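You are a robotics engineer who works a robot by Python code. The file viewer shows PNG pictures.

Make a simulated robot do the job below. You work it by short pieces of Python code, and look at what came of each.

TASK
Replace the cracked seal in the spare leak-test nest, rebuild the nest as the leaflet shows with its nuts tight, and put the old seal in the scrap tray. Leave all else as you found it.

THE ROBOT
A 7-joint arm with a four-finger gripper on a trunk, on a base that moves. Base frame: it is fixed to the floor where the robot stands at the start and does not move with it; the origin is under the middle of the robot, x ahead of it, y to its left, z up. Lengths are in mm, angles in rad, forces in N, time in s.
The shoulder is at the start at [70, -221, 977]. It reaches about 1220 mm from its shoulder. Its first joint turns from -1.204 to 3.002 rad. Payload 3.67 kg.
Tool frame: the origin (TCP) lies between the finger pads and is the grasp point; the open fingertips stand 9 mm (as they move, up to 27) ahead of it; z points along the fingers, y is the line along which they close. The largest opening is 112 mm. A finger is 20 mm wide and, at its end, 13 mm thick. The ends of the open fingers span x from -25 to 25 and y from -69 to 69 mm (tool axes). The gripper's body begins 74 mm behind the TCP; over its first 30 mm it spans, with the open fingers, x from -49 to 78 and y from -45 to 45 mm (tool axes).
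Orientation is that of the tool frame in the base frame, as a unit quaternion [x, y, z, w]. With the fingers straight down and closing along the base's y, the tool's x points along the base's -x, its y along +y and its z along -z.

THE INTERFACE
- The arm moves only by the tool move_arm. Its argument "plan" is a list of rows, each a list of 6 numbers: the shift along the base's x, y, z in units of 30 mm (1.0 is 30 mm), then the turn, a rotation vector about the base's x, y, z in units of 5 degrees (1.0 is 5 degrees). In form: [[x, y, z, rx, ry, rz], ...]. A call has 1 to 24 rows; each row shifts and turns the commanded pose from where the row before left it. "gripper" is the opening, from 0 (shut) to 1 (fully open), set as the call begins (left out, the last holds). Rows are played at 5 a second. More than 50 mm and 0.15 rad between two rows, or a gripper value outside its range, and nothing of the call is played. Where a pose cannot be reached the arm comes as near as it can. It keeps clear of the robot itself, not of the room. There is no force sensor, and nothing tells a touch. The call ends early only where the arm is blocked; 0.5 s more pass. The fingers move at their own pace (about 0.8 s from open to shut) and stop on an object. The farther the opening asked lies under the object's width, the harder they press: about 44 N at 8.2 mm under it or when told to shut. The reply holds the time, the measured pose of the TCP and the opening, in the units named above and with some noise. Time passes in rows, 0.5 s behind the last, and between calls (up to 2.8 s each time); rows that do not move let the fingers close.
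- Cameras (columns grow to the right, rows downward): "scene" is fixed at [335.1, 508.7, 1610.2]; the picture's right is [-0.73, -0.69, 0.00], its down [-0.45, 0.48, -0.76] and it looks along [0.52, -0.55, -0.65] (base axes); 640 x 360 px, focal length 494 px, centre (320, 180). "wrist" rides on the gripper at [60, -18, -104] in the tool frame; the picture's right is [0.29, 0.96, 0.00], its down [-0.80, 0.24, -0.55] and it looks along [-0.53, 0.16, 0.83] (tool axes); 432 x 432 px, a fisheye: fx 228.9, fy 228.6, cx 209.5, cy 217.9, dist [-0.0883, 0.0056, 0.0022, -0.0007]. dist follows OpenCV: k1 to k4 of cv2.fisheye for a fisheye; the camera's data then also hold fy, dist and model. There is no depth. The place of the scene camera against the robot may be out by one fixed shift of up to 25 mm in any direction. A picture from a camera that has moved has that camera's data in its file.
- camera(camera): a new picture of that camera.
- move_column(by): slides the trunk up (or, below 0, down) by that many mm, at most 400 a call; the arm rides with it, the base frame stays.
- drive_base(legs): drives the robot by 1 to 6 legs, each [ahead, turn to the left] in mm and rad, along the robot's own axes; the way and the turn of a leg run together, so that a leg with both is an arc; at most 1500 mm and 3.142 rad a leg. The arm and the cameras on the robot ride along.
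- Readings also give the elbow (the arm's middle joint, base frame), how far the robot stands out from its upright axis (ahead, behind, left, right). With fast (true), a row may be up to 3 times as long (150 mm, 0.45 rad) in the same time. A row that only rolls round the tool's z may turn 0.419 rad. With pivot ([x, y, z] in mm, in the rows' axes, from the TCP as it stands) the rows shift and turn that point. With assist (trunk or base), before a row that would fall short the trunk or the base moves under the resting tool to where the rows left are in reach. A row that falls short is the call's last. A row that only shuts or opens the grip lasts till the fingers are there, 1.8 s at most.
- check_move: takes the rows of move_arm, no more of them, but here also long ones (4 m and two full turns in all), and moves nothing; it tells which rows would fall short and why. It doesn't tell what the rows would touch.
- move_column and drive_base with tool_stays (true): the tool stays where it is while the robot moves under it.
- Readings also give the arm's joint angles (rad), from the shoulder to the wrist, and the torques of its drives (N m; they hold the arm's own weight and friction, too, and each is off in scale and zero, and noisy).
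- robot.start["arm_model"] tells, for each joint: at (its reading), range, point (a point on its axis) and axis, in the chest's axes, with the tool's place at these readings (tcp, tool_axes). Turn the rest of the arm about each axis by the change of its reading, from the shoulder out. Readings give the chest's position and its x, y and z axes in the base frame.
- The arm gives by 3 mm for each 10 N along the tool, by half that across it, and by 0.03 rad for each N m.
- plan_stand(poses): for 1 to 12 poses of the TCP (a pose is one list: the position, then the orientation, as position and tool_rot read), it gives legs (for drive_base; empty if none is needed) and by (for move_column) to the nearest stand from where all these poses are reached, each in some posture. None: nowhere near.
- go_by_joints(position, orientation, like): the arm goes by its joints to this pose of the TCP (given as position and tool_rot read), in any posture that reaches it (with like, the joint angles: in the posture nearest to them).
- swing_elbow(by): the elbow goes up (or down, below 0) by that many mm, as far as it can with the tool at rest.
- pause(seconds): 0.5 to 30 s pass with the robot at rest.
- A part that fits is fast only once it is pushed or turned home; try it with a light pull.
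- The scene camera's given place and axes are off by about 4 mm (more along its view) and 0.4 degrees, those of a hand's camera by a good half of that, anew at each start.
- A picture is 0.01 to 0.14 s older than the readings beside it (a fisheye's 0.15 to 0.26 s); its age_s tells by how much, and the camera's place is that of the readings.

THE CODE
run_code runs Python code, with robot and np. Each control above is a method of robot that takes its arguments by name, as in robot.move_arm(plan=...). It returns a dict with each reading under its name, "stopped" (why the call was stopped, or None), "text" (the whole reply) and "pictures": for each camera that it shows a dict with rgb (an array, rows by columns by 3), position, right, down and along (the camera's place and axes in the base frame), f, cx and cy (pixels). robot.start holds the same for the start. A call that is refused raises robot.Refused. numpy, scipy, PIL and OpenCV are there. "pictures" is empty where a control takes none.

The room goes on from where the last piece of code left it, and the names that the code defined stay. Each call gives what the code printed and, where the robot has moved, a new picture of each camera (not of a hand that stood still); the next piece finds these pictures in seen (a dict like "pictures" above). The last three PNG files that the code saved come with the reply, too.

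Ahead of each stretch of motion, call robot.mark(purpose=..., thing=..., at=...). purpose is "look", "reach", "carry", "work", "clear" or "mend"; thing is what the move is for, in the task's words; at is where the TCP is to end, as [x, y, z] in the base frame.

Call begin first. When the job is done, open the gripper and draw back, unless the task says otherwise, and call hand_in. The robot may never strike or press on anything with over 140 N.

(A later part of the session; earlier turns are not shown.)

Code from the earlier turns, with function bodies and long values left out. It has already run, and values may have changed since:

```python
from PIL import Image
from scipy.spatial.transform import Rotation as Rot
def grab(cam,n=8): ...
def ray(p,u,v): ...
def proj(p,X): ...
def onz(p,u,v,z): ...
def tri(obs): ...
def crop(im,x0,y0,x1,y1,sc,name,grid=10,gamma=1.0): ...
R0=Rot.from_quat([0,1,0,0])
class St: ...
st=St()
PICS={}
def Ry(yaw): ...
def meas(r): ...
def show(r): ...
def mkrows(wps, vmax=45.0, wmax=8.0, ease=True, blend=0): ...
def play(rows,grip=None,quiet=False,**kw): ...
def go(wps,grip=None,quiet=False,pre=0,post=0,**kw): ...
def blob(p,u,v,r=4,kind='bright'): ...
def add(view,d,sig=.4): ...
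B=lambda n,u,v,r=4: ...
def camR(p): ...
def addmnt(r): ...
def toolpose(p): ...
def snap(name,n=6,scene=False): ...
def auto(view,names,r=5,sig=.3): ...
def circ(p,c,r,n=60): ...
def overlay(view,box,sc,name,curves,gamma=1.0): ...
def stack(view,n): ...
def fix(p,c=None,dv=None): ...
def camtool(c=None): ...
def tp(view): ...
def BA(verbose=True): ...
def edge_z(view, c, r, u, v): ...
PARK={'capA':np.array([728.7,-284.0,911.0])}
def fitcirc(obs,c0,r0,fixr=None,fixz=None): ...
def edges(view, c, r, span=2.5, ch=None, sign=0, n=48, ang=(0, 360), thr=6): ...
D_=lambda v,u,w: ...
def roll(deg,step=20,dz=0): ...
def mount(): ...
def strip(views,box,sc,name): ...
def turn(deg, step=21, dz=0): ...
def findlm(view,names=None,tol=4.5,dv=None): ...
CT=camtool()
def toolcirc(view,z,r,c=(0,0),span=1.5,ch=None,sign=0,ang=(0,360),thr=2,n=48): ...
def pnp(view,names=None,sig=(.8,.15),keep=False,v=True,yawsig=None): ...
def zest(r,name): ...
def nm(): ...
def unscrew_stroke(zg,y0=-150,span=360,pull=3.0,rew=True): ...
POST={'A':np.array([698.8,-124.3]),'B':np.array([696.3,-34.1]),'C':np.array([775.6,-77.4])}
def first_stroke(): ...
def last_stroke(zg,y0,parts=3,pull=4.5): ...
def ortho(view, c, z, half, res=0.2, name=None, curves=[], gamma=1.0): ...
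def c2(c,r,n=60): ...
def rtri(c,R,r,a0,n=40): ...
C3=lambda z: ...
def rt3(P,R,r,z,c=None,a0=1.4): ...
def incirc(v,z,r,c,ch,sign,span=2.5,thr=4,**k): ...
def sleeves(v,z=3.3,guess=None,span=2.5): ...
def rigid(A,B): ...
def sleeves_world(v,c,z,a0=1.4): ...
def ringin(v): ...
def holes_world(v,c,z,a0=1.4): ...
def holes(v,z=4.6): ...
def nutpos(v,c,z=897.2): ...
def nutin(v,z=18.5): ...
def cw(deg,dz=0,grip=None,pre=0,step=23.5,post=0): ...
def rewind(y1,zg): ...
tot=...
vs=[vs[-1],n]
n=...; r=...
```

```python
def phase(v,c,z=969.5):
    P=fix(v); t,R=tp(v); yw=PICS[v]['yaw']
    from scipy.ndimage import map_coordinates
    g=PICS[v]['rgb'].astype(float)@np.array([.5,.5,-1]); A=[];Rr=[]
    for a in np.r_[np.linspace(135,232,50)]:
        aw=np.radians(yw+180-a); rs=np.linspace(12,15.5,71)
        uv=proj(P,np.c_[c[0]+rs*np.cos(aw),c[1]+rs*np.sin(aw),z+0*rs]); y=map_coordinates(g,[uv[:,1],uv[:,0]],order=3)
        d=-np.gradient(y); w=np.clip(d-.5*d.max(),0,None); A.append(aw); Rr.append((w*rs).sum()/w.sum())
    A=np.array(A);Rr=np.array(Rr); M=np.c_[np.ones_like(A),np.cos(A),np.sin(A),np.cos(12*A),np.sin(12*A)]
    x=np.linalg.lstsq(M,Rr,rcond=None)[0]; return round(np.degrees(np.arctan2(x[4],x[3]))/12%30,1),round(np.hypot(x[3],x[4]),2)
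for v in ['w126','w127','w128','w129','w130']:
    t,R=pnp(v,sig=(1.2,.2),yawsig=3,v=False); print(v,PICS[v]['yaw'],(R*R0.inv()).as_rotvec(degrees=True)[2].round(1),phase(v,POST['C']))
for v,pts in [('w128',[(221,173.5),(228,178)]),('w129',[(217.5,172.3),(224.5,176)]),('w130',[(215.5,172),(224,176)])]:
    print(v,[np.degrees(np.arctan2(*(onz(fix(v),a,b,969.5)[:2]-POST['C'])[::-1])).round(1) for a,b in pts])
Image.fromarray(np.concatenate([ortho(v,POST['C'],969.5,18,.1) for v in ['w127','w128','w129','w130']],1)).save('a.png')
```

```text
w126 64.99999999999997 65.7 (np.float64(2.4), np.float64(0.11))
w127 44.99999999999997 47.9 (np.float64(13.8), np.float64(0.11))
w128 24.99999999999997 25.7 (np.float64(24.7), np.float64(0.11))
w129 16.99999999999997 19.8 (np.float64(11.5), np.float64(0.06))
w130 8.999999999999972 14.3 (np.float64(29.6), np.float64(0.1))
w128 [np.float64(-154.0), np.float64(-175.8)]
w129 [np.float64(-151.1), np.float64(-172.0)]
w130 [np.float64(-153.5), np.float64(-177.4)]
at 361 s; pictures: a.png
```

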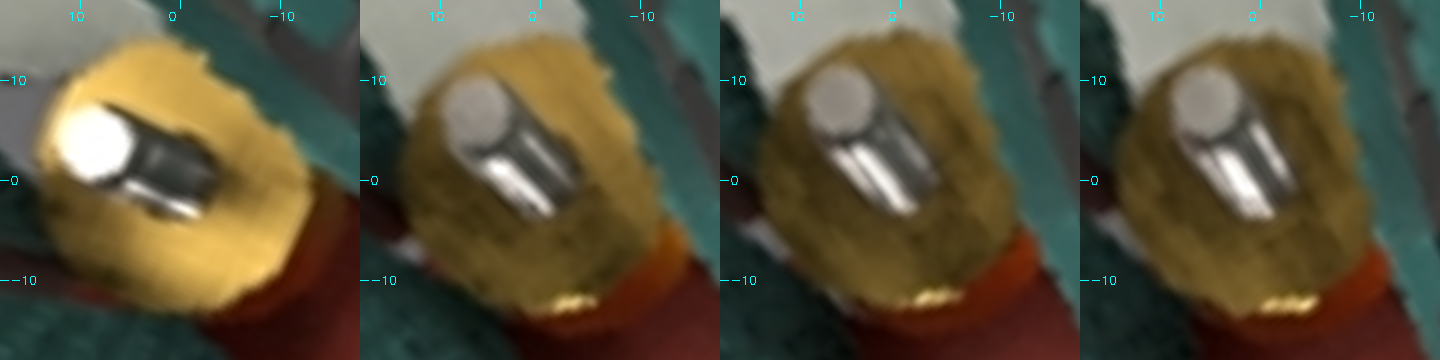

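```python
for v in ['w41','w49','w57']:
    print(v,PICS[v]['cmd'],PICS[v]['yaw'],PICS[v]['w'],PICS[v]['tcp'])
for i in range(108,131):
    v='w%d'%i
    if v in PICS: print(v,PICS[v]['cmd'],round(PICS[v]['yaw'],1),PICS[v]['w'],PICS[v]['tcp'],tp(v)[0])
Image.fromarray(np.concatenate([PICS[v]['rgb'] for v in ['w49','w130']],1)).save('a.png')
Image.fromarray(grab('scene',4)['rgb']).resize((1280,720),Image.BICUBIC).save('b.png')
```

```text
w41 [ 832. -292.  945.] 30.0 39.6 [ 833.2 -291.5  945.7]
w49 [ 832. -357.  945.] -15.0 40.0 [ 831.6 -356.9  945.4]
w57 [ 832. -425.  945.] 91.0 39.7 [ 831.6 -423.3  943.7]
w108 [845.  318.5 940. ] 91.7 111.5 [846.2 319.8 939.4] [845.73 320.17 939.63]
w109 [844.5 319.2 907.3] 91.5 102.7 [845.5 320.4 909. ] [845.76 320.37 907.56]
w110 [ 735.   -79.6 1005. ] 91.3 102.7 [ 732.2  -78.4 1006. ] [ 734.59  -77.79 1005.9 ]
w111 [735.9 -80.1 989. ] 91.3 102.7 [735.8 -80.8 989.2] [735.86 -79.29 989.79]
w112 [735.6 -79.5 957.3] 91.3 102.7 [734.8 -80.5 961.8] [735.75 -78.61 960.87]
w113 [ 735.6  -79.5 1008.3] 91.3 111.9 [ 734.5  -79.4 1009.2] [ 735.68  -78.95 1009.02]
w114 [ 832.5 -424.3  940. ] 91.0 39.5 [ 830.8 -424.2  939.6] [ 834.2  -424.3   938.63]
w115 [ 832.1 -423.   915.3] 91.0 25.1 [ 830.9 -423.4  916.6] [ 832.03 -422.38  916.83]
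w116 [ 775.   -78.3 1022. ] 185.0 25.1 [ 774.2  -78.2 1022.9] [ 774.89  -77.56 1022.58]
w117 [ 775.8  -78.3 1008.5] 185.0 25.1 [ 774.8  -78.9 1007.3] [ 775.86  -77.52 1009.11]
w118 [775.3 -78.3 990.5] 185.0 25.1 [774.6 -77.9 993.2] [775.46 -77.18 992.81]
w119 [775.3 -78.3 990. ] 35.0 25.1 [775.5 -76.2 992.5] [776.21 -77.12 992.35]
w120 [775.3 -78.3 989.4] -145.0 25.1 [774.9 -77.2 991.7] [775.41 -77.16 991.5 ]
w121 [775.3 -78.3 989.2] -145.0 25.3 [775.1 -77.2 988.6] [775.56 -77.42 989.21]
w122 [775.3  -78.3  987.95] -145.0 25.2 [774.5 -77.8 988.5] [775.37 -76.98 989.52]
w123 [775.3 -78.3 987.1] -55.0 25.1 [775.9 -78.2 988.3] [775.9  -77.65 987.9 ]
w124 [775.3  -78.3  986.95] -100.0 25.1 [775.8 -78.2 988.2] [776.7  -78.16 992.8 ]
w125 [775.3 -78.3 986.8] -145.0 25.1 [775.8 -78.3 988.3] [775.31 -77.33 988.12]
w126 [775.3 -78.3 987. ] 65.0 25.3 [775.8 -78.2 988.1] [775.89 -77.11 987.68]
w127 [775.3  -78.3  986.95] 45.0 25.3 [775.9 -78.2 988.3] [776.22 -77.34 987.98]
w128 [775.3 -78.3 986.9] 25.0 25.3 [775.8 -78.2 988.3] [776.36 -77.56 987.72]
w129 [775.3 -78.3 986.9] 17.0 25.4 [775.9 -78.2 988.4] [776.79 -77.44 987.93]
w130 [775.3 -78.3 986.9] 9.0 25.4 [775.8 -78.1 988.3] [776.18 -77.31 988.01]
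at 361 s; pictures: a.png, b.png
```

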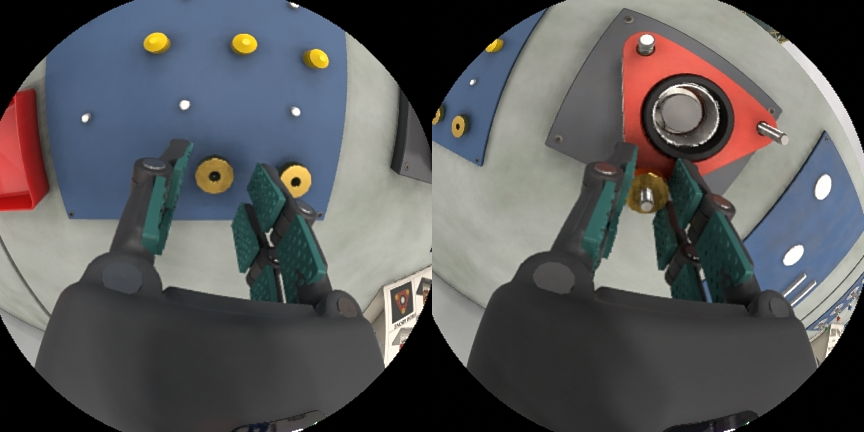

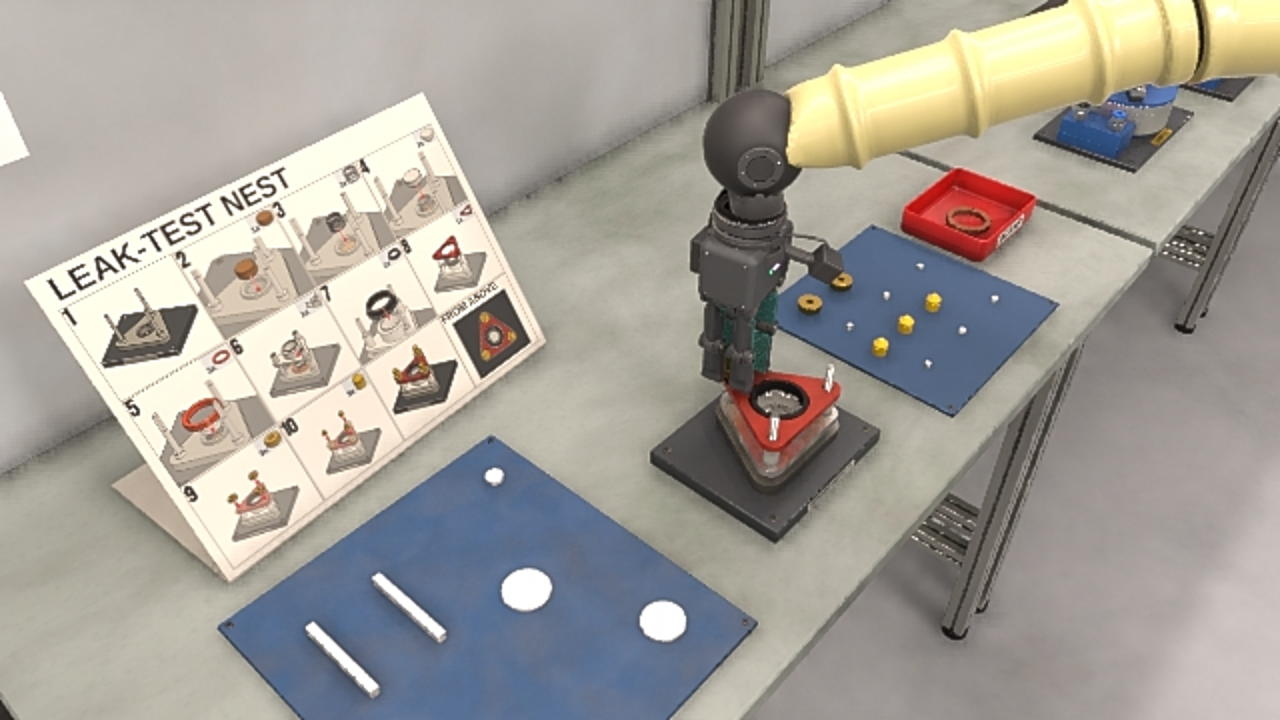

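```python
robot.mark(purpose='clear',thing='nut on the far post',at=[775.3,-78.3,1025])
go((775.3,-78.3,1022,9),grip=40,pre=1,vmax=25)
robot.mark(purpose='reach',thing='second nut',at=[832,-356,915.3])
go([(790,-140,1035,30),(832,-356.5,985,105),(832,-356.5,940,105)],blend=35,post=2)
n=nm(); snap(n,4); print(nutpos(n,PARK['nutB'])); print(nutpos(n,PARK['nutA']))
crop(PICS[n],130,80,330,260,4,'a.png')
```

```text
t 363.0 cmd [ 775.3  -78.3 1022. ] yaw 9.0 dp [-1.9  0.3 -0.3] drot [ 0.12 -0.11 -0.05] w 40.3 q7 0.578 tq [42.33, 0.43, 13.94, -12.14, 0.16, -0.08, 0.0] 
t 366.3 cmd [ 832.  -356.5  940. ] yaw 105.0 dp [-1.3  2.1 -1. ] drot [0.32 0.04 0.02] w 40.3 q7 -1.321 tq [44.94, -10.76, 18.25, -5.99, 0.15, 0.12, 0.03] 
w131 tool(cam) [ 830.95 -354.86  939.23] -cmd [-1.05  1.64 -0.77] rot [0.34 0.18 0.11]
hole [ 831.45 -354.06  897.2     4.33] rim [ 831.43 -354.07  897.2    13.78]
[ 831.44 -354.07]
hole [ 831.72 -291.04  897.2     3.86] rim [ 832.05 -291.03  897.2    13.77]
[ 831.89 -291.03]
at 366 s; pictures: scene, wrist, a.png
```

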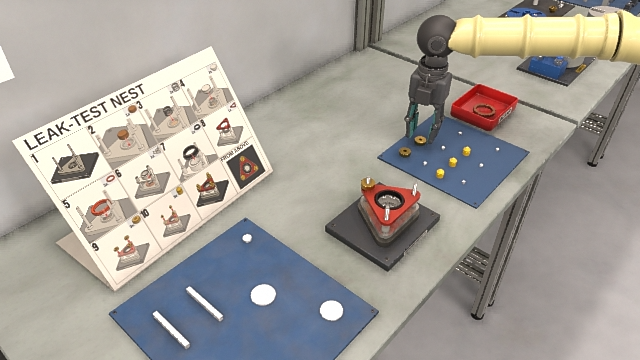

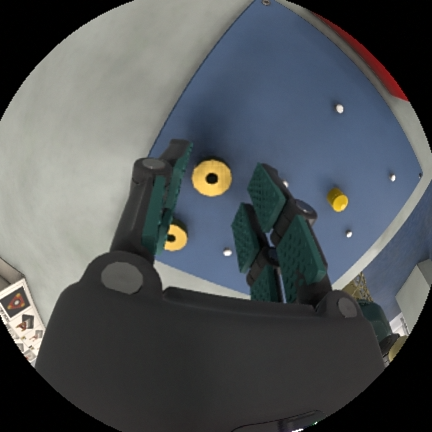

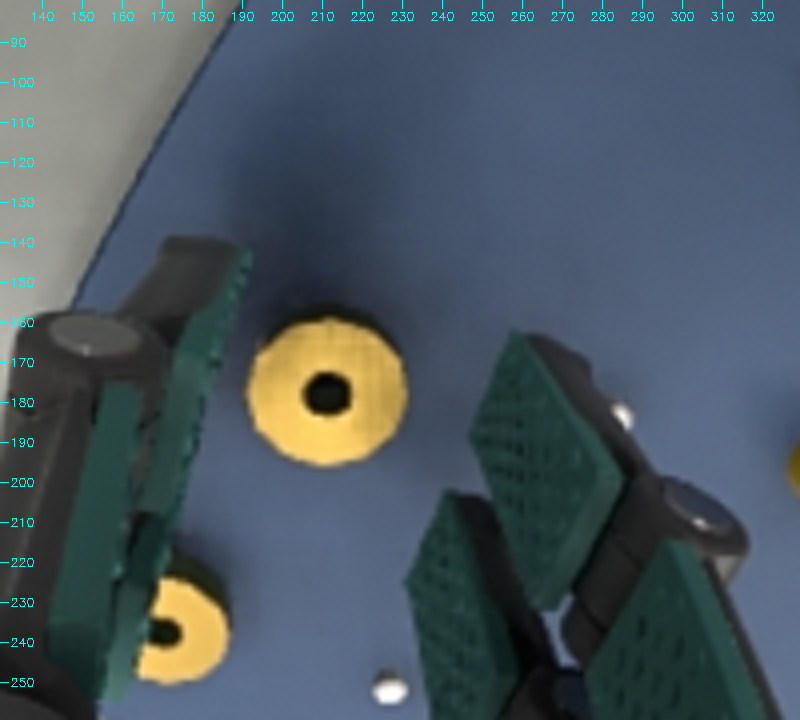

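```python
go((832.3,-355.5,915.3,105),vmax=15)
play([[0]*6]*2,grip=14)
n=nm(); snap(n,4); print(nutin(n)); print(nutin('w115'))
strip([n,'w115'],(150,130,290,260),4,'a.png')
```

```text
t 367.3 cmd [ 832.3 -355.5  915.3] yaw 105.0 dp [-0.5  0.8  0. ] drot [ 0.32  0.04 -0.05] w 40.3 q7 -1.316 tq [44.66, -10.14, 18.64, -6.38, 0.07, 0.08, -0.01] 
t 368.0 cmd [ 832.3 -355.5  915.3] yaw 105.0 dp [-0.8  0.5 -0.1] drot [ 0.25 -0.05 -0.05] w 25.9 q7 -1.312 tq [44.9, -10.72, 18.94, -6.36, 0.15, -0.07, -0.02] 
w132 tool(cam) [ 831.98 -353.56  914.49] -cmd [-0.32  1.94 -0.81] rot [ 0.07 -0.13  0.14]
(array([-1.77,  0.7 ,  4.43]), array([32.19, 20.81, 53.21]))
(array([-0.25,  0.19,  4.36]), array([-0.01,  0.16, 14.12]))
at 368 s; pictures: scene, wrist, a.png
```

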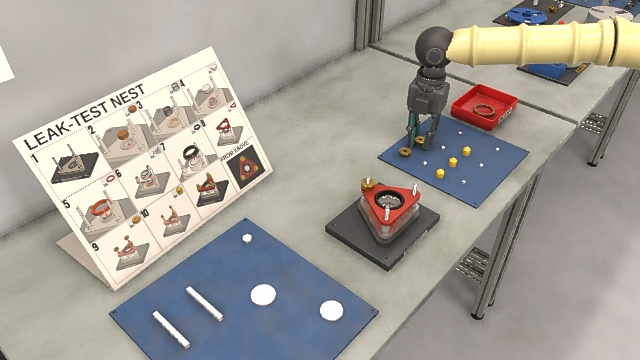

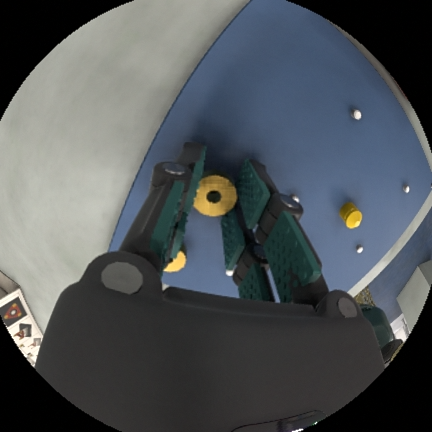

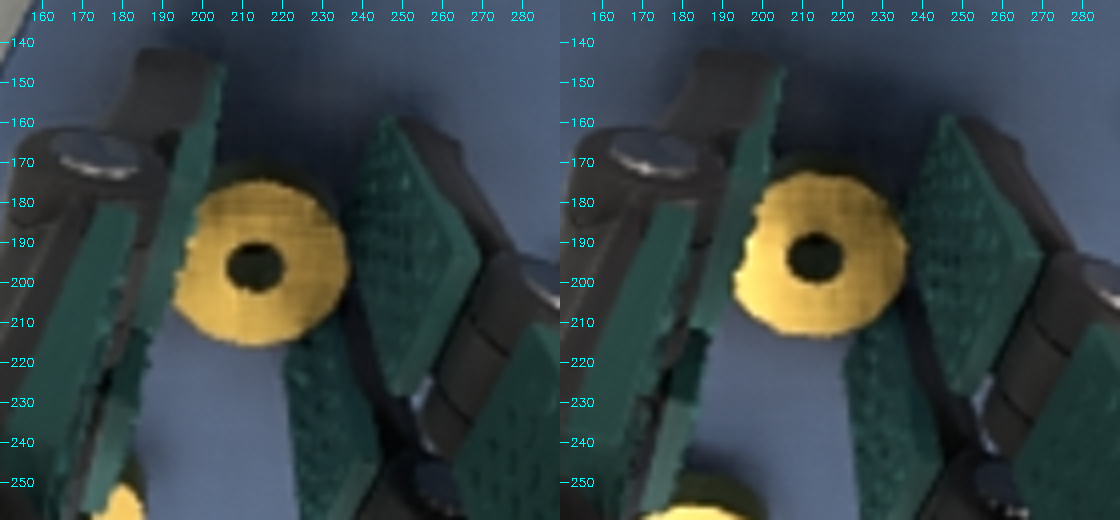

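```python
r=robot.camera(camera='wrist'); print({k:v for k,v in r.items() if k not in('pictures','text')})
n=nm(); snap(n,6)
for z in (17,17.5,18,18.5):
    print(z,toolcirc(n,z,4.3,(-1,0.5),1.6,(1,0,0),1,thr=3),toolcirc(n,z,13.7,(-1,0.5),1.6,(1,0,-1),-1,ang=(135,225),thr=3))
strip([n,'w115'],(170,150,260,240),6,'a.png')
```

```text
{'stopped': None, 'taken': ''}
w133 tool(cam) [ 831.98 -353.56  914.49] -cmd [-0.32  1.94 -0.81] rot [ 0.07 -0.13  0.14]
17 (array([-1.  ,  0.44,  4.37]), 48) (array([-1.03,  0.46, 13.78]), 48)
17.5 (array([-1.26,  0.52,  4.39]), 48) (array([-1.29,  0.55, 13.83]), 48)
18 (array([-1.53,  0.61,  4.41]), 48) (array([-1.59,  0.64, 13.85]), 48)
18.5 (array([-1.79,  0.69,  4.42]), 48) (array([-1.82,  0.74, 13.93]), 48)
at 368 s; pictures: a.png
```

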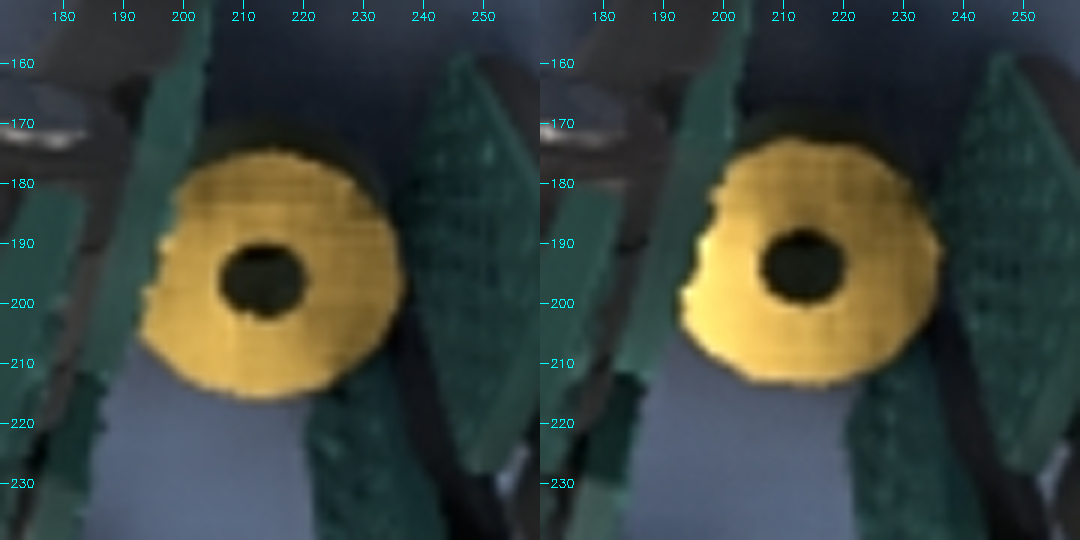

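```python
robot.mark(purpose='carry',thing='second nut',at=[696,-34,1022])
go([(832.3,-355.5,985,112),(790,-230,1040,150),(696,-34.5,1040,200),(696,-34.5,1022,205)],blend=35,wmax=8.4,post=3)
n=nm(); snap(n,4); t,R=pnp(n)
print('post in tool',R.inv().apply(np.r_[POST['B'],984.4]-t))
for z in (17,18):
    print(z,toolcirc(n,z,4.3,(-1,0.5),1.6,(1,0,0),1,thr=3),toolcirc(n,z,13.7,(-1,0.5),1.6,(1,0,-1),-1,ang=(135,225),thr=3))
strip([n,'w116'],(150,120,290,260),4,'a.png')
```

```text
t 371.5 cmd [ 696.   -34.5 1022. ] yaw 205.0 dp [-0.7  0.6  1.1] drot [-0.14  0.09 -0.18] w 25.9 q7 -2.457 tq [43.74, 0.48, 18.35, -7.08, 0.28, 0.02, 0.02] 
w134 tool(cam) [ 697.08  -35.42 1022.46] -cmd [ 1.08 -0.92  0.46] rot [-0.12 -0.03 -0.08]
w134 pnp [ 695.39  -34.08 1023.91] -cmd [-0.61  0.42  1.91] rot [-0.03 -0.02 -0.04] dev [-1.69  1.34  1.46  0.09  0.01  0.04] n 9 rms 0.17
post in tool [ 0.81  0.38 39.51]
17 (array([-0.94,  0.27,  4.42]), 40) (array([-1.1 ,  0.65, 13.4 ]), 48)
18 (array([-1.44,  0.41,  4.49]), 39) (array([-1.45,  0.81, 13.66]), 48)
at 372 s; pictures: scene, wrist, a.png
```

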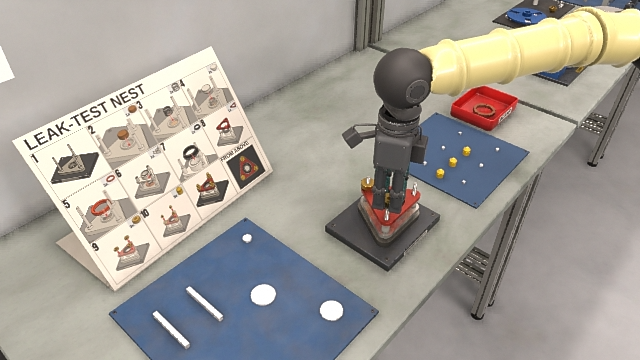

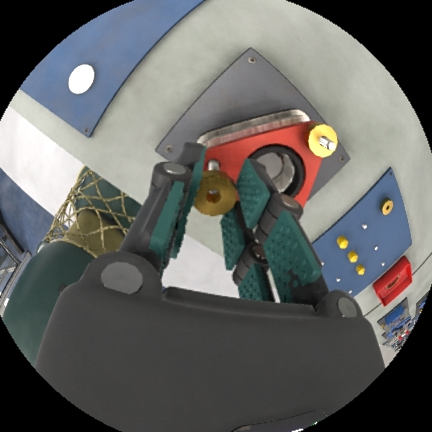

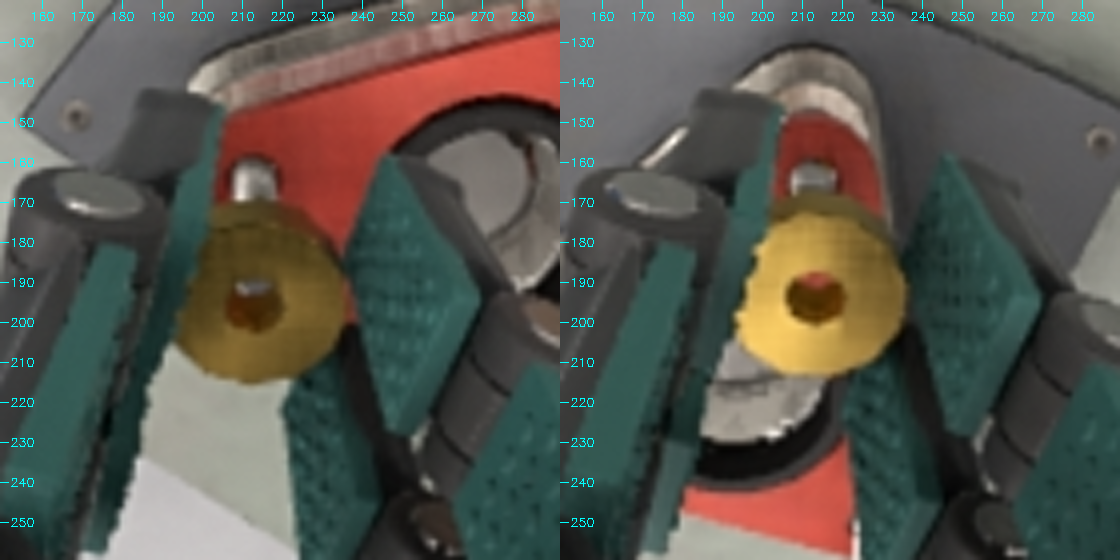

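```python
rows=mkrows([(697.7,-33.6,1016.5,205)],vmax=6)+[[0,0,-3/30,0,0,0]]*3+[[0]*6]*2
play(rows)
n=nm(); snap(n,4); t,R=pnp(n)
print('post in tool',R.inv().apply(np.r_[POST['B'],984.4]-t))
print(toolcirc(n,17.3,4.3,(-1,0.5),1.6,(1,0,0),1,thr=3),toolcirc(n,17.3,13.7,(-1,0.5),1.6,(1,0,-1),-1,ang=(135,225),thr=3))
strip([n,'w117'],(150,120,290,260),4,'a.png')
```

```text
t 373.0 cmd [ 697.7  -33.6 1007.5] yaw 205.0 dp [-0.6  0.2 -0.8] drot [-0.14  0.09 -0.29] w 25.9 q7 -2.452 tq [43.95, -0.03, 18.47, -7.29, 0.08, -0.06, -0.03] 
w135 tool(cam) [ 698.04  -33.14 1008.27] -cmd [0.34 0.46 0.77] rot [-0.17  0.05 -0.06]
w135 pnp [ 697.34  -33.42 1007.58] -cmd [-0.36  0.18  0.08] rot [-0.13  0.07 -0.14] dev [-0.7  -0.28 -0.69  0.04  0.01 -0.08] n 9 rms 0.20
post in tool [-1.18  0.15 23.18]
(array([-1.06,  0.4 ,  4.38]), 48) (array([-1.79,  0.73, 12.97]), 48)
at 373 s; pictures: scene, wrist, a.png
```

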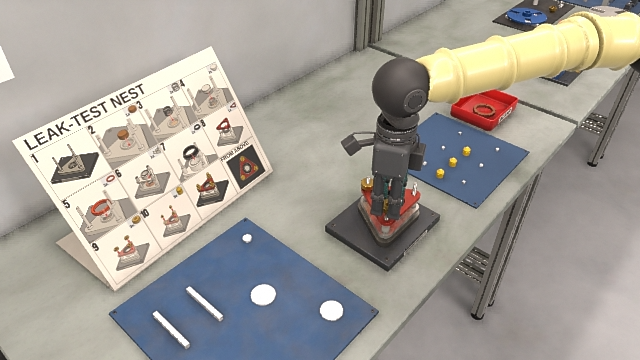

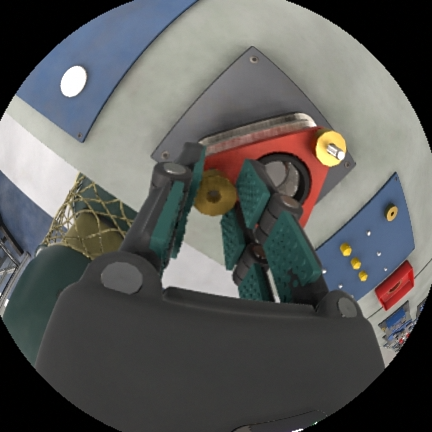

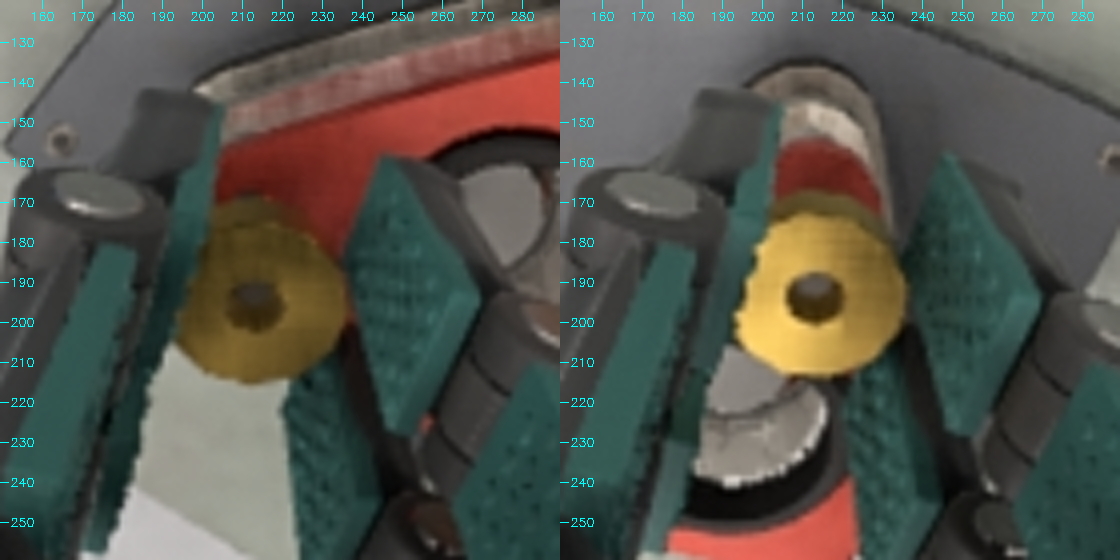

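```python
robot.mark(purpose='work',thing='second nut',at=[696,-34,987])
go((697.5,-33.7,989.4,205),vmax=8,post=2)
n=nm(); snap(n,3); t,R=pnp(n)
def cwe(deg,dz,e,c1,step=23.5):
    # clockwise turn about the nut's centre (e: its place in the tool)
    ew=lambda y: Rot.from_euler('z',y,degrees=True).apply([-e[0],e[1],0])[:2]
    c0=st.p[:2]+ew(st.yaw); ys=st.yaw-np.r_[0,8,8+np.arange(1,int(np.ceil((deg-8)/step))+1)*(deg-8)/np.ceil((deg-8)/step)]
    u=(st.yaw-ys)/deg
    P=np.array([np.r_[c0+(np.array(c1)-c0)*min(1,2*k)-ew(y),st.p[2]+dz*k,y] for y,k in zip(ys,u)])
    D=np.diff(P,axis=0); return [[a[0]/30,a[1]/30,a[2]/30,0,0,a[3]/5] for a in D]
print(np.round(cwe(330,-1.1,(-1.1,.4),(695.9,-34.5)),3))
try:
    print(robot.check_move(plan=cwe(330,-1.1,(-1.1,.4),(695.9,-34.5)))['text'])
except Exception as e: print(e)
```

```text
t 374.3 cmd [697.5 -33.7 989.4] yaw 205.0 dp [-0.6 -1.3  2.6] drot [-0.16  0.2  -0.29] w 25.9 q7 -2.447 tq [41.81, -1.8, 17.89, -7.79, -0.36, 0.73, 0.02] 
w136 tool(cam) [697.77 -34.76 991.46] -cmd [ 0.27 -1.06  2.06] rot [-0.17  0.17 -0.15]
w136 pnp [697.01 -33.66 991.2 ] -cmd [-0.49  0.04  1.8 ] rot [-0.12  0.17 -0.16] dev [-0.77  1.1  -0.26  0.04  0.   -0.01] n 5 rms 0.16
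[[ 0.   -0.   -0.    0.    0.   -1.6 ]
 [ 0.   -0.01 -0.    0.    0.   -4.6 ]
 [-0.   -0.01 -0.    0.    0.   -4.6 ]
 [-0.01 -0.01 -0.    0.    0.   -4.6 ]
 [-0.01 -0.01 -0.    0.    0.   -4.6 ]
 [-0.02 -0.01 -0.    0.    0.   -4.6 ]
 [-0.02 -0.   -0.    0.    0.   -4.6 ]
 [-0.02  0.01 -0.    0.    0.   -4.6 ]
 [-0.01  0.01 -0.    0.    0.   -4.6 ]
 [-0.01  0.01 -0.    0.    0.   -4.6 ]
 [ 0.    0.02 -0.    0.    0.   -4.6 ]
 [ 0.01  0.01 -0.    0.    0.   -4.6 ]
 [ 0.01  0.01 -0.    0.    0.   -4.6 ]
 [ 0.01  0.01 -0.    0.    0.   -4.6 ]
 [ 0.02 -0.   -0.    0.    0.   -4.6 ]]
every row is in reach
at 374 s; pictures: scene, wrist
```

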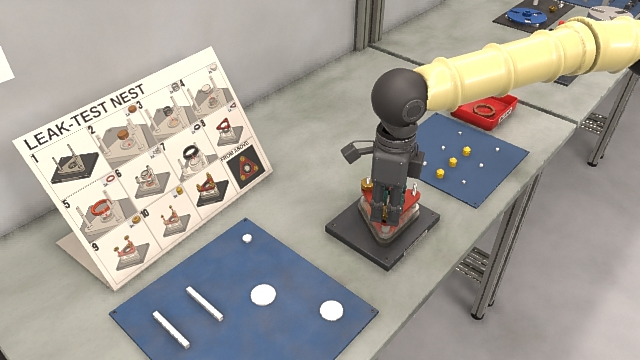

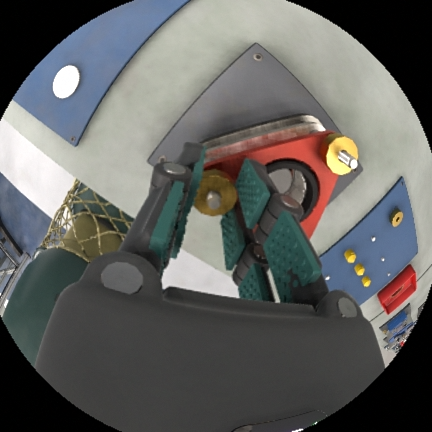

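```python
ew=lambda y,e=(-1.1,.4): Rot.from_euler('z',y,degrees=True).apply([-e[0],e[1],0])
pv=ew(st.yaw); rows=[[-0.6/30,0,-1.1/30,0,0,-1.6]]+roll(-322,23.5)
try:
    r=play(rows,pivot=[float(a) for a in pv],quiet=True); st.p=st.p+pv-ew(st.yaw); show(r)
    n=nm(); snap(n,3); t,R=pnp(n,sig=(1.2,.2),yawsig=3)
except robot.Refused as e: print('refused',e)
```

```text
t 377.8 cmd [696.38 -33.4  988.3 ] yaw -125.0 dp [-0.58 -1.4   1.2 ] drot [ 0.05 -0.1  -0.49] w 25.9 q7 2.354 tq [30.71, 13.43, 1.65, -12.97, 0.98, -0.19, 0.09] 
w137 tool(cam) [696.29 -34.64 989.19] -cmd [-0.08 -1.24  0.89] rot [ 0.2  -0.29 -0.33]
w137 pnp [696.44 -33.78 989.83] -cmd [ 0.07 -0.39  1.53] rot [ 0.32 -0.36  2.16] dev [ 0.15  0.85  0.64  0.11 -0.07  2.49] n 4 rms 0.16
at 378 s; pictures: scene, wrist
```

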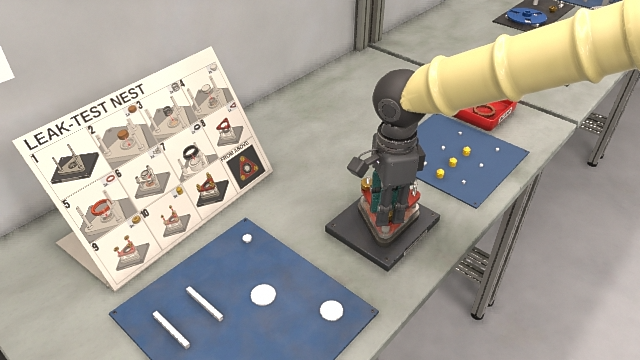

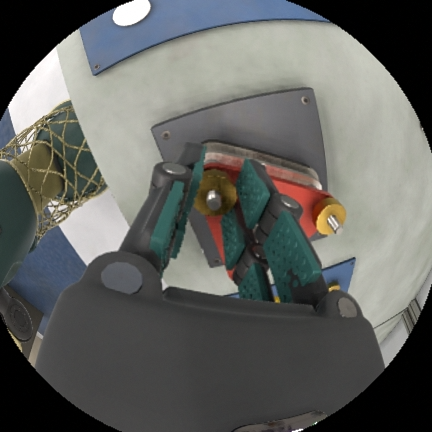

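```python
def rewind(y1,zg,xy=None):
    d=(np.array(xy)-st.p[:2])/30 if xy is not None else [0,0]
    return play([[d[0],d[1],(zg-st.p[2])/30,0,0,0]]+roll(y1-st.yaw,23.5),grip=36,quiet=True)
rewind(225,990.7,(695.7,-34.4)); r,n,t=cw(360,-1.5,grip=14,pre=2); print(nutin(n)[0])
if abs(r['joint torques'][6])<.25:
    rewind(225,989.45); r,n,t=cw(360,-1.5,grip=14,pre=2); print(nutin(n)[0])
strip(['w137',n],(150,120,290,260),4,'a.png')
```

```text
t 385.9 cmd [695.7 -34.4 989.2] yaw -135.0 dp [ 0.7 -0.4  0.9] drot [ 0.09 -0.21 -0.08] w 25.5 q7 2.496 tq [32.41, 14.7, -0.53, -13.24, 0.55, -0.32, 0.0] 
w138 tool(cam) [696.79 -34.24 988.5 ] -cmd [ 1.09  0.16 -0.7 ] rot [ 0.06 -0.27  0.02]
w138 pnp [696.23 -34.2  989.02] -cmd [ 0.53  0.2  -0.18] rot [ 0.08 -0.27  0.09] dev [-0.56  0.03  0.51  0.02 -0.01  0.07] n 4 rms 0.14
[0.35 1.06 3.84]
t 394.2 cmd [695.7  -34.4  987.95] yaw -135.0 dp [-0.7  -0.4  -0.75] drot [ 0.34 -0.23 -0.44] w 25.1 q7 2.517 tq [32.97, 13.53, -0.2, -12.61, 0.48, -0.84, -0.11] 
w139 tool(cam) [697.24 -34.52 989.23] -cmd [ 1.54 -0.12  1.28] rot [ 0.27 -0.2  -0.23]
w139 pnp [694.46 -36.31 990.15] -cmd [-1.24 -1.91  2.2 ] rot [ 0.23 -0.13  1.64] dev [-2.77 -1.79  0.92 -0.04  0.07  1.87] n 2 rms 0.06
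[-0.32  0.02  5.06]
at 394 s; pictures: scene, wrist, a.png
```

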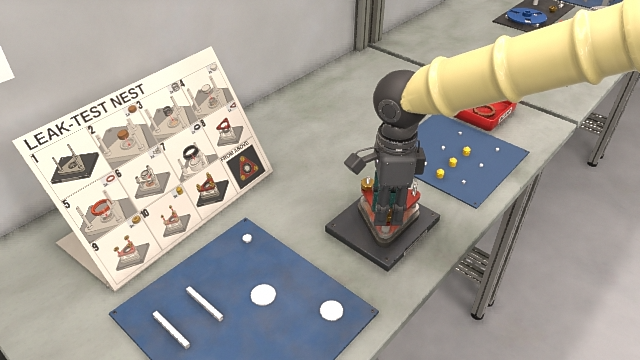

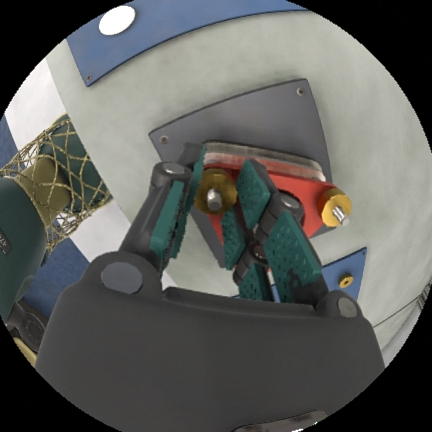

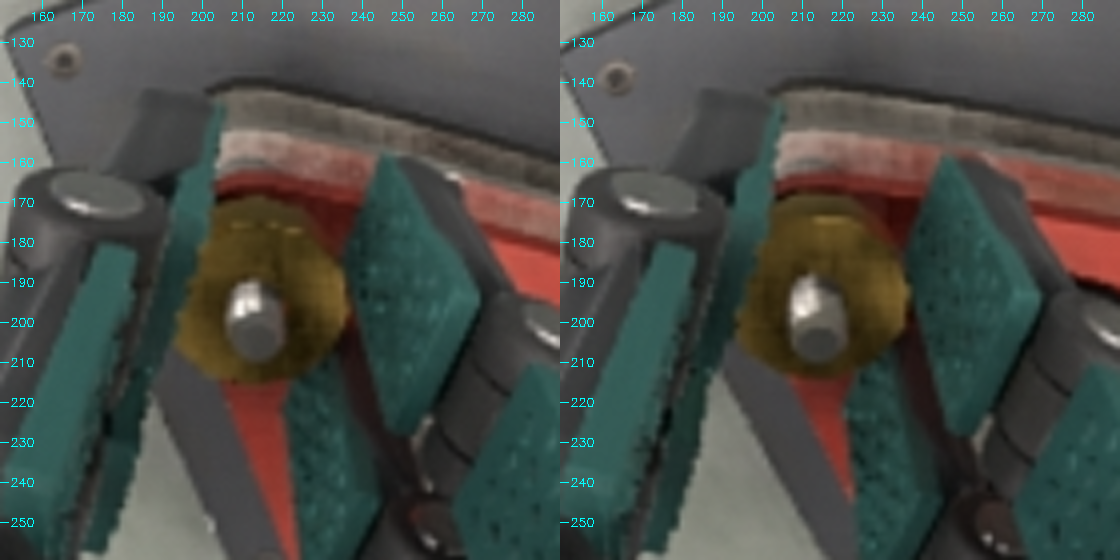

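```python
rewind(225,988.2); r,n,t=cw(360,-1.4,grip=14,pre=2,post=1); print(nutin(n)[0])
strip(['w139',n,'w125','w130'],(170,140,260,240),4,'a.png')
```

```text
t 402.7 cmd [695.7 -34.4 986.8] yaw -135.0 dp [-1.2  0.6  1.6] drot [ 0.36  0.03 -0.33] w 25.3 q7 2.532 tq [30.55, 13.76, -0.65, -11.61, 0.48, -0.15, -0.05] 
w140 tool(cam) [696.87 -35.44 987.87] -cmd [ 1.17 -1.04  1.07] rot [ 0.3  -0.07 -0.26]
w140 pnp [696.27 -34.13 987.78] -cmd [0.57 0.27 0.98] rot [ 0.33 -0.09  0.11] dev [-0.61  1.32 -0.09  0.02 -0.02  0.38] n 4 rms 0.11
[0.13 1.22 4.01]
at 403 s; pictures: scene, wrist, a.png
```

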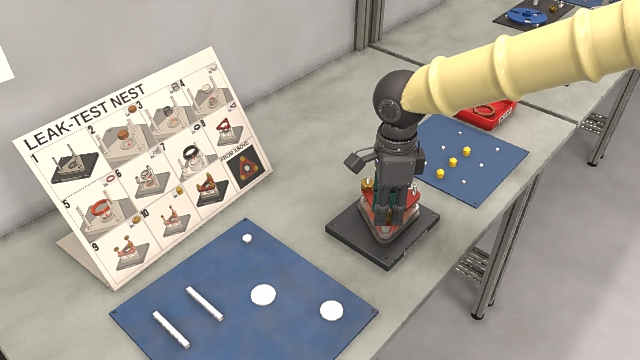

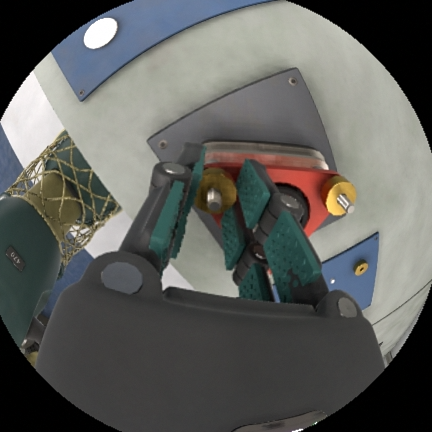

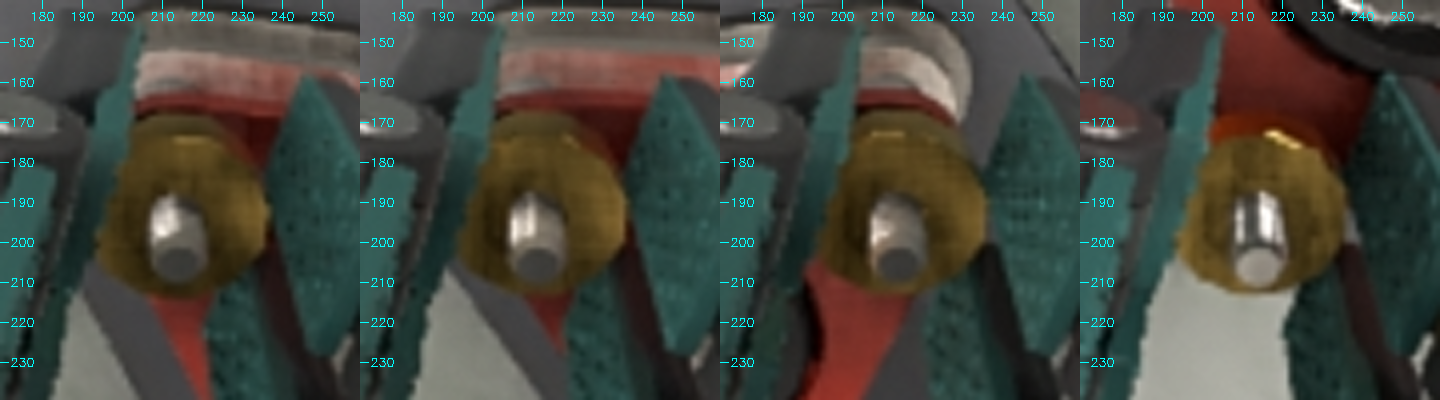

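```python
rewind(120,987.0); r,n,t=cw(55,-.1,grip=14,pre=2); v0=n
tot=55
while abs(r['joint torques'][6])<.25 and tot<230:
    r,n,t=cw(20,-.05); tot+=20
print('total',tot)
vs=[n]
if abs(r['joint torques'][6])>=.25:
    for i in range(2):
        if abs(r['joint torques'][6])>.8: break
        r,n,t=cw(8,0); vs.append(n)
strip([v0]+vs,(170,140,260,240),4,'a.png')
```

```text
t 407.9 cmd [695.7 -34.4 986.9] yaw 65.0 dp [1.9 1.7 1.5] drot [-0.13 -0.22  0.35] w 26.0 q7 -0.171 tq [40.13, 1.0, 14.84, -8.36, 0.8, -0.49, 0.15] 
w141 tool(cam) [697.28 -32.97 987.87] -cmd [1.58 1.43 0.97] rot [-0.23 -0.12  0.46]
w141 pnp [697.44 -32.58 988.14] -cmd [1.74 1.82 1.24] rot [-0.2  -0.16  5.67] dev [ 0.16  0.38  0.27  0.02 -0.02  5.21] n 1 rms 0.02
t 408.6 cmd [695.7  -34.4  986.85] yaw 45.0 dp [0.   0.   0.45] drot [-0.02 -0.26  0.18] w 25.3 q7 0.14 tq [39.53, 0.49, 13.51, -9.74, 0.54, -0.14, 0.14] 
w142 tool(cam) [696.91 -35.51 986.47] -cmd [ 1.21 -1.11 -0.38] rot [-0.07 -0.25  0.15]
w142 pnp [699.56 -33.47 986.05] -cmd [ 3.86  0.93 -0.8 ] rot [-0.15 -0.34  2.77] dev [ 2.65  2.04 -0.42 -0.09 -0.09  2.62] n 3 rms 0.51
t 409.4 cmd [695.7 -34.4 986.8] yaw 25.0 dp [0.1 0.  0.3] drot [-0.11 -0.02  1.13] w 25.6 q7 0.412 tq [37.73, 0.47, 13.97, -9.22, 1.55, -0.27, 0.64] 
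w143 tool(cam) [697.81 -33.96 986.77] -cmd [ 2.11  0.44 -0.03] rot [-0.01 -0.09  1.31]
w143 pnp [698.01 -33.96 987.24] -cmd [2.31 0.44 0.44] rot [-0.01 -0.04  5.16] dev [ 0.19  0.    0.46 -0.    0.05  3.85] n 3 rms 0.19
total 95
t 409.9 cmd [695.7 -34.4 986.8] yaw 17.0 dp [0.  0.1 0.3] drot [-0.1  -0.13  1.64] w 25.6 q7 0.529 tq [38.57, 1.27, 13.24, -9.36, 1.69, -0.13, 0.91] 
w144 tool(cam) [697.57 -34.07 988.15] -cmd [1.87 0.33 1.35] rot [-0.03 -0.08  1.87]
w144 pnp [696.68 -33.69 987.72] -cmd [0.98 0.71 0.92] rot [-0.08 -0.14  4.72] dev [-0.89  0.38 -0.43 -0.05 -0.06  2.85] n 7 rms 0.19
at 410 s; pictures: scene, wrist, a.png
```

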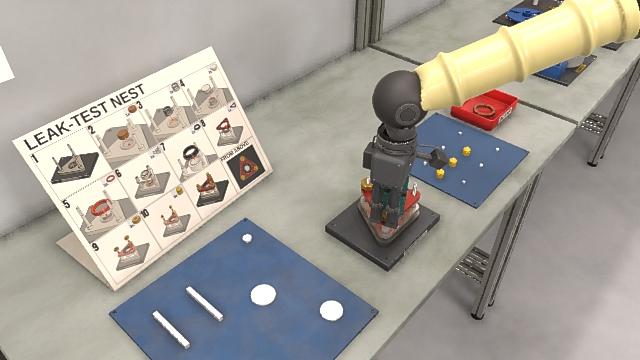

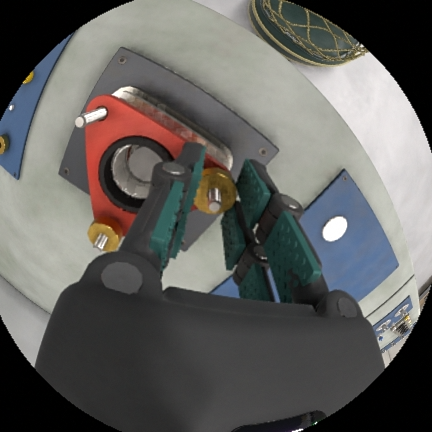

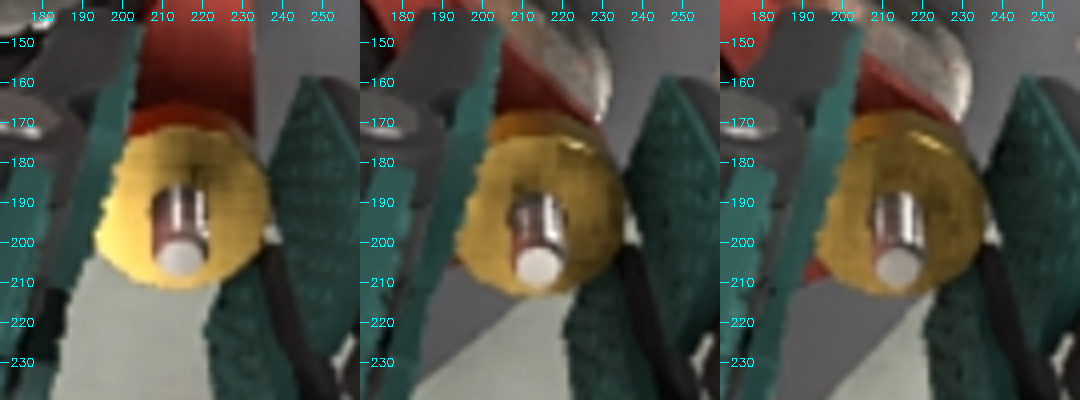

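```python
r,n,t=cw(8,0,post=1)
strip(['w143','w144',n],(185,160,245,220),8,'a.png')
```

```text
t 410.5 cmd [695.7 -34.4 986.8] yaw 9.0 dp [0.4 0.2 0.3] drot [-0.11 -0.12  0.98] w 25.6 q7 0.653 tq [37.95, 2.37, 12.48, -9.92, 0.96, -0.2, 0.21] 
w145 tool(cam) [698.51 -33.33 988.64] -cmd [2.81 1.07 1.84] rot [-0.14 -0.11  0.91]
w145 pnp [696.77 -33.99 987.63] -cmd [1.07 0.41 0.83] rot [-0.19 -0.08  2.64] dev [-1.74 -0.66 -1.01 -0.06  0.03  1.73] n 7 rms 0.10
at 410 s; pictures: scene, wrist, a.png
```

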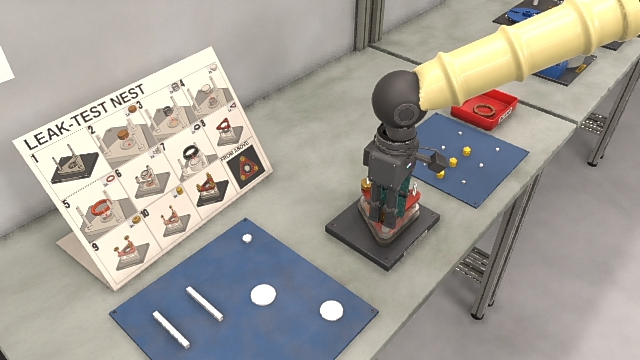

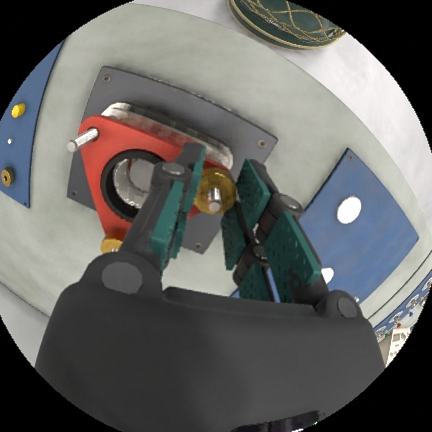

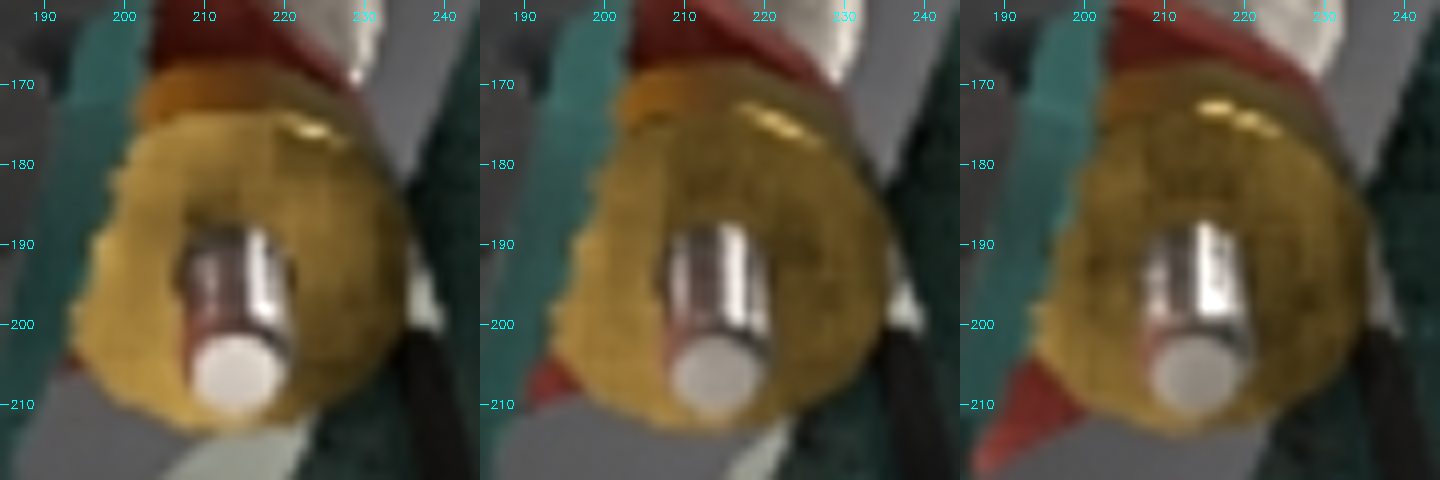

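```python
from scipy.ndimage import map_coordinates
def polar(v,z=18.3,c=(0,0),r0=9,r1=17,sc=30):
    im=PICS[v]['rgb'].astype(float); A=np.radians(np.arange(0,360,.5)); Rr=np.arange(r0,r1,1/sc)
    AA,RR=np.meshgrid(A,Rr); X=np.c_[(c[0]+RR*np.cos(AA)).ravel(),(c[1]+RR*np.sin(AA)).ravel(),np.full(AA.size,z)]
    uv=proj(CT,X); return np.stack([map_coordinates(im[...,k],[uv[:,1],uv[:,0]],order=3).reshape(AA.shape) for k in range(3)],-1)
def rect(v,z=18.3,h=18,sc=12):
    im=PICS[v]['rgb'].astype(float); g=np.arange(-h,h,1/sc); Y,X=np.meshgrid(g,-g)
    uv=proj(CT,np.c_[X.ravel(),Y.ravel(),np.full(X.size,z)]); o=np.stack([map_coordinates(im[...,k],[uv[:,1],uv[:,0]],order=3).reshape(X.shape) for k in range(3)],-1)
    return o.clip(0,255).astype(np.uint8)
n=nm(); snap(n,10); pnp(n,sig=(1.2,.2),yawsig=3)
print({k:st.last[k] for k in ('joint torques','grip_width')})
Image.fromarray(np.concatenate([np.concatenate([rect(v) for v in vs],1) for vs in (['w141','w142','w143'],['w144','w145',n])],0)).save('a.png')
```

```text
w146 tool(cam) [698.51 -33.33 988.64] -cmd [2.81 1.07 1.84] rot [-0.14 -0.11  0.91]
w146 pnp [696.78 -33.99 987.63] -cmd [1.08 0.41 0.83] rot [-0.19 -0.07  2.64] dev [-1.73 -0.66 -1.01 -0.06  0.04  1.73] n 7 rms 0.10
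{'joint torques': [37.95, 2.37, 12.48, -9.92, 0.96, -0.2, 0.21], 'grip_width': 25.6}
at 410 s; pictures: a.png
```

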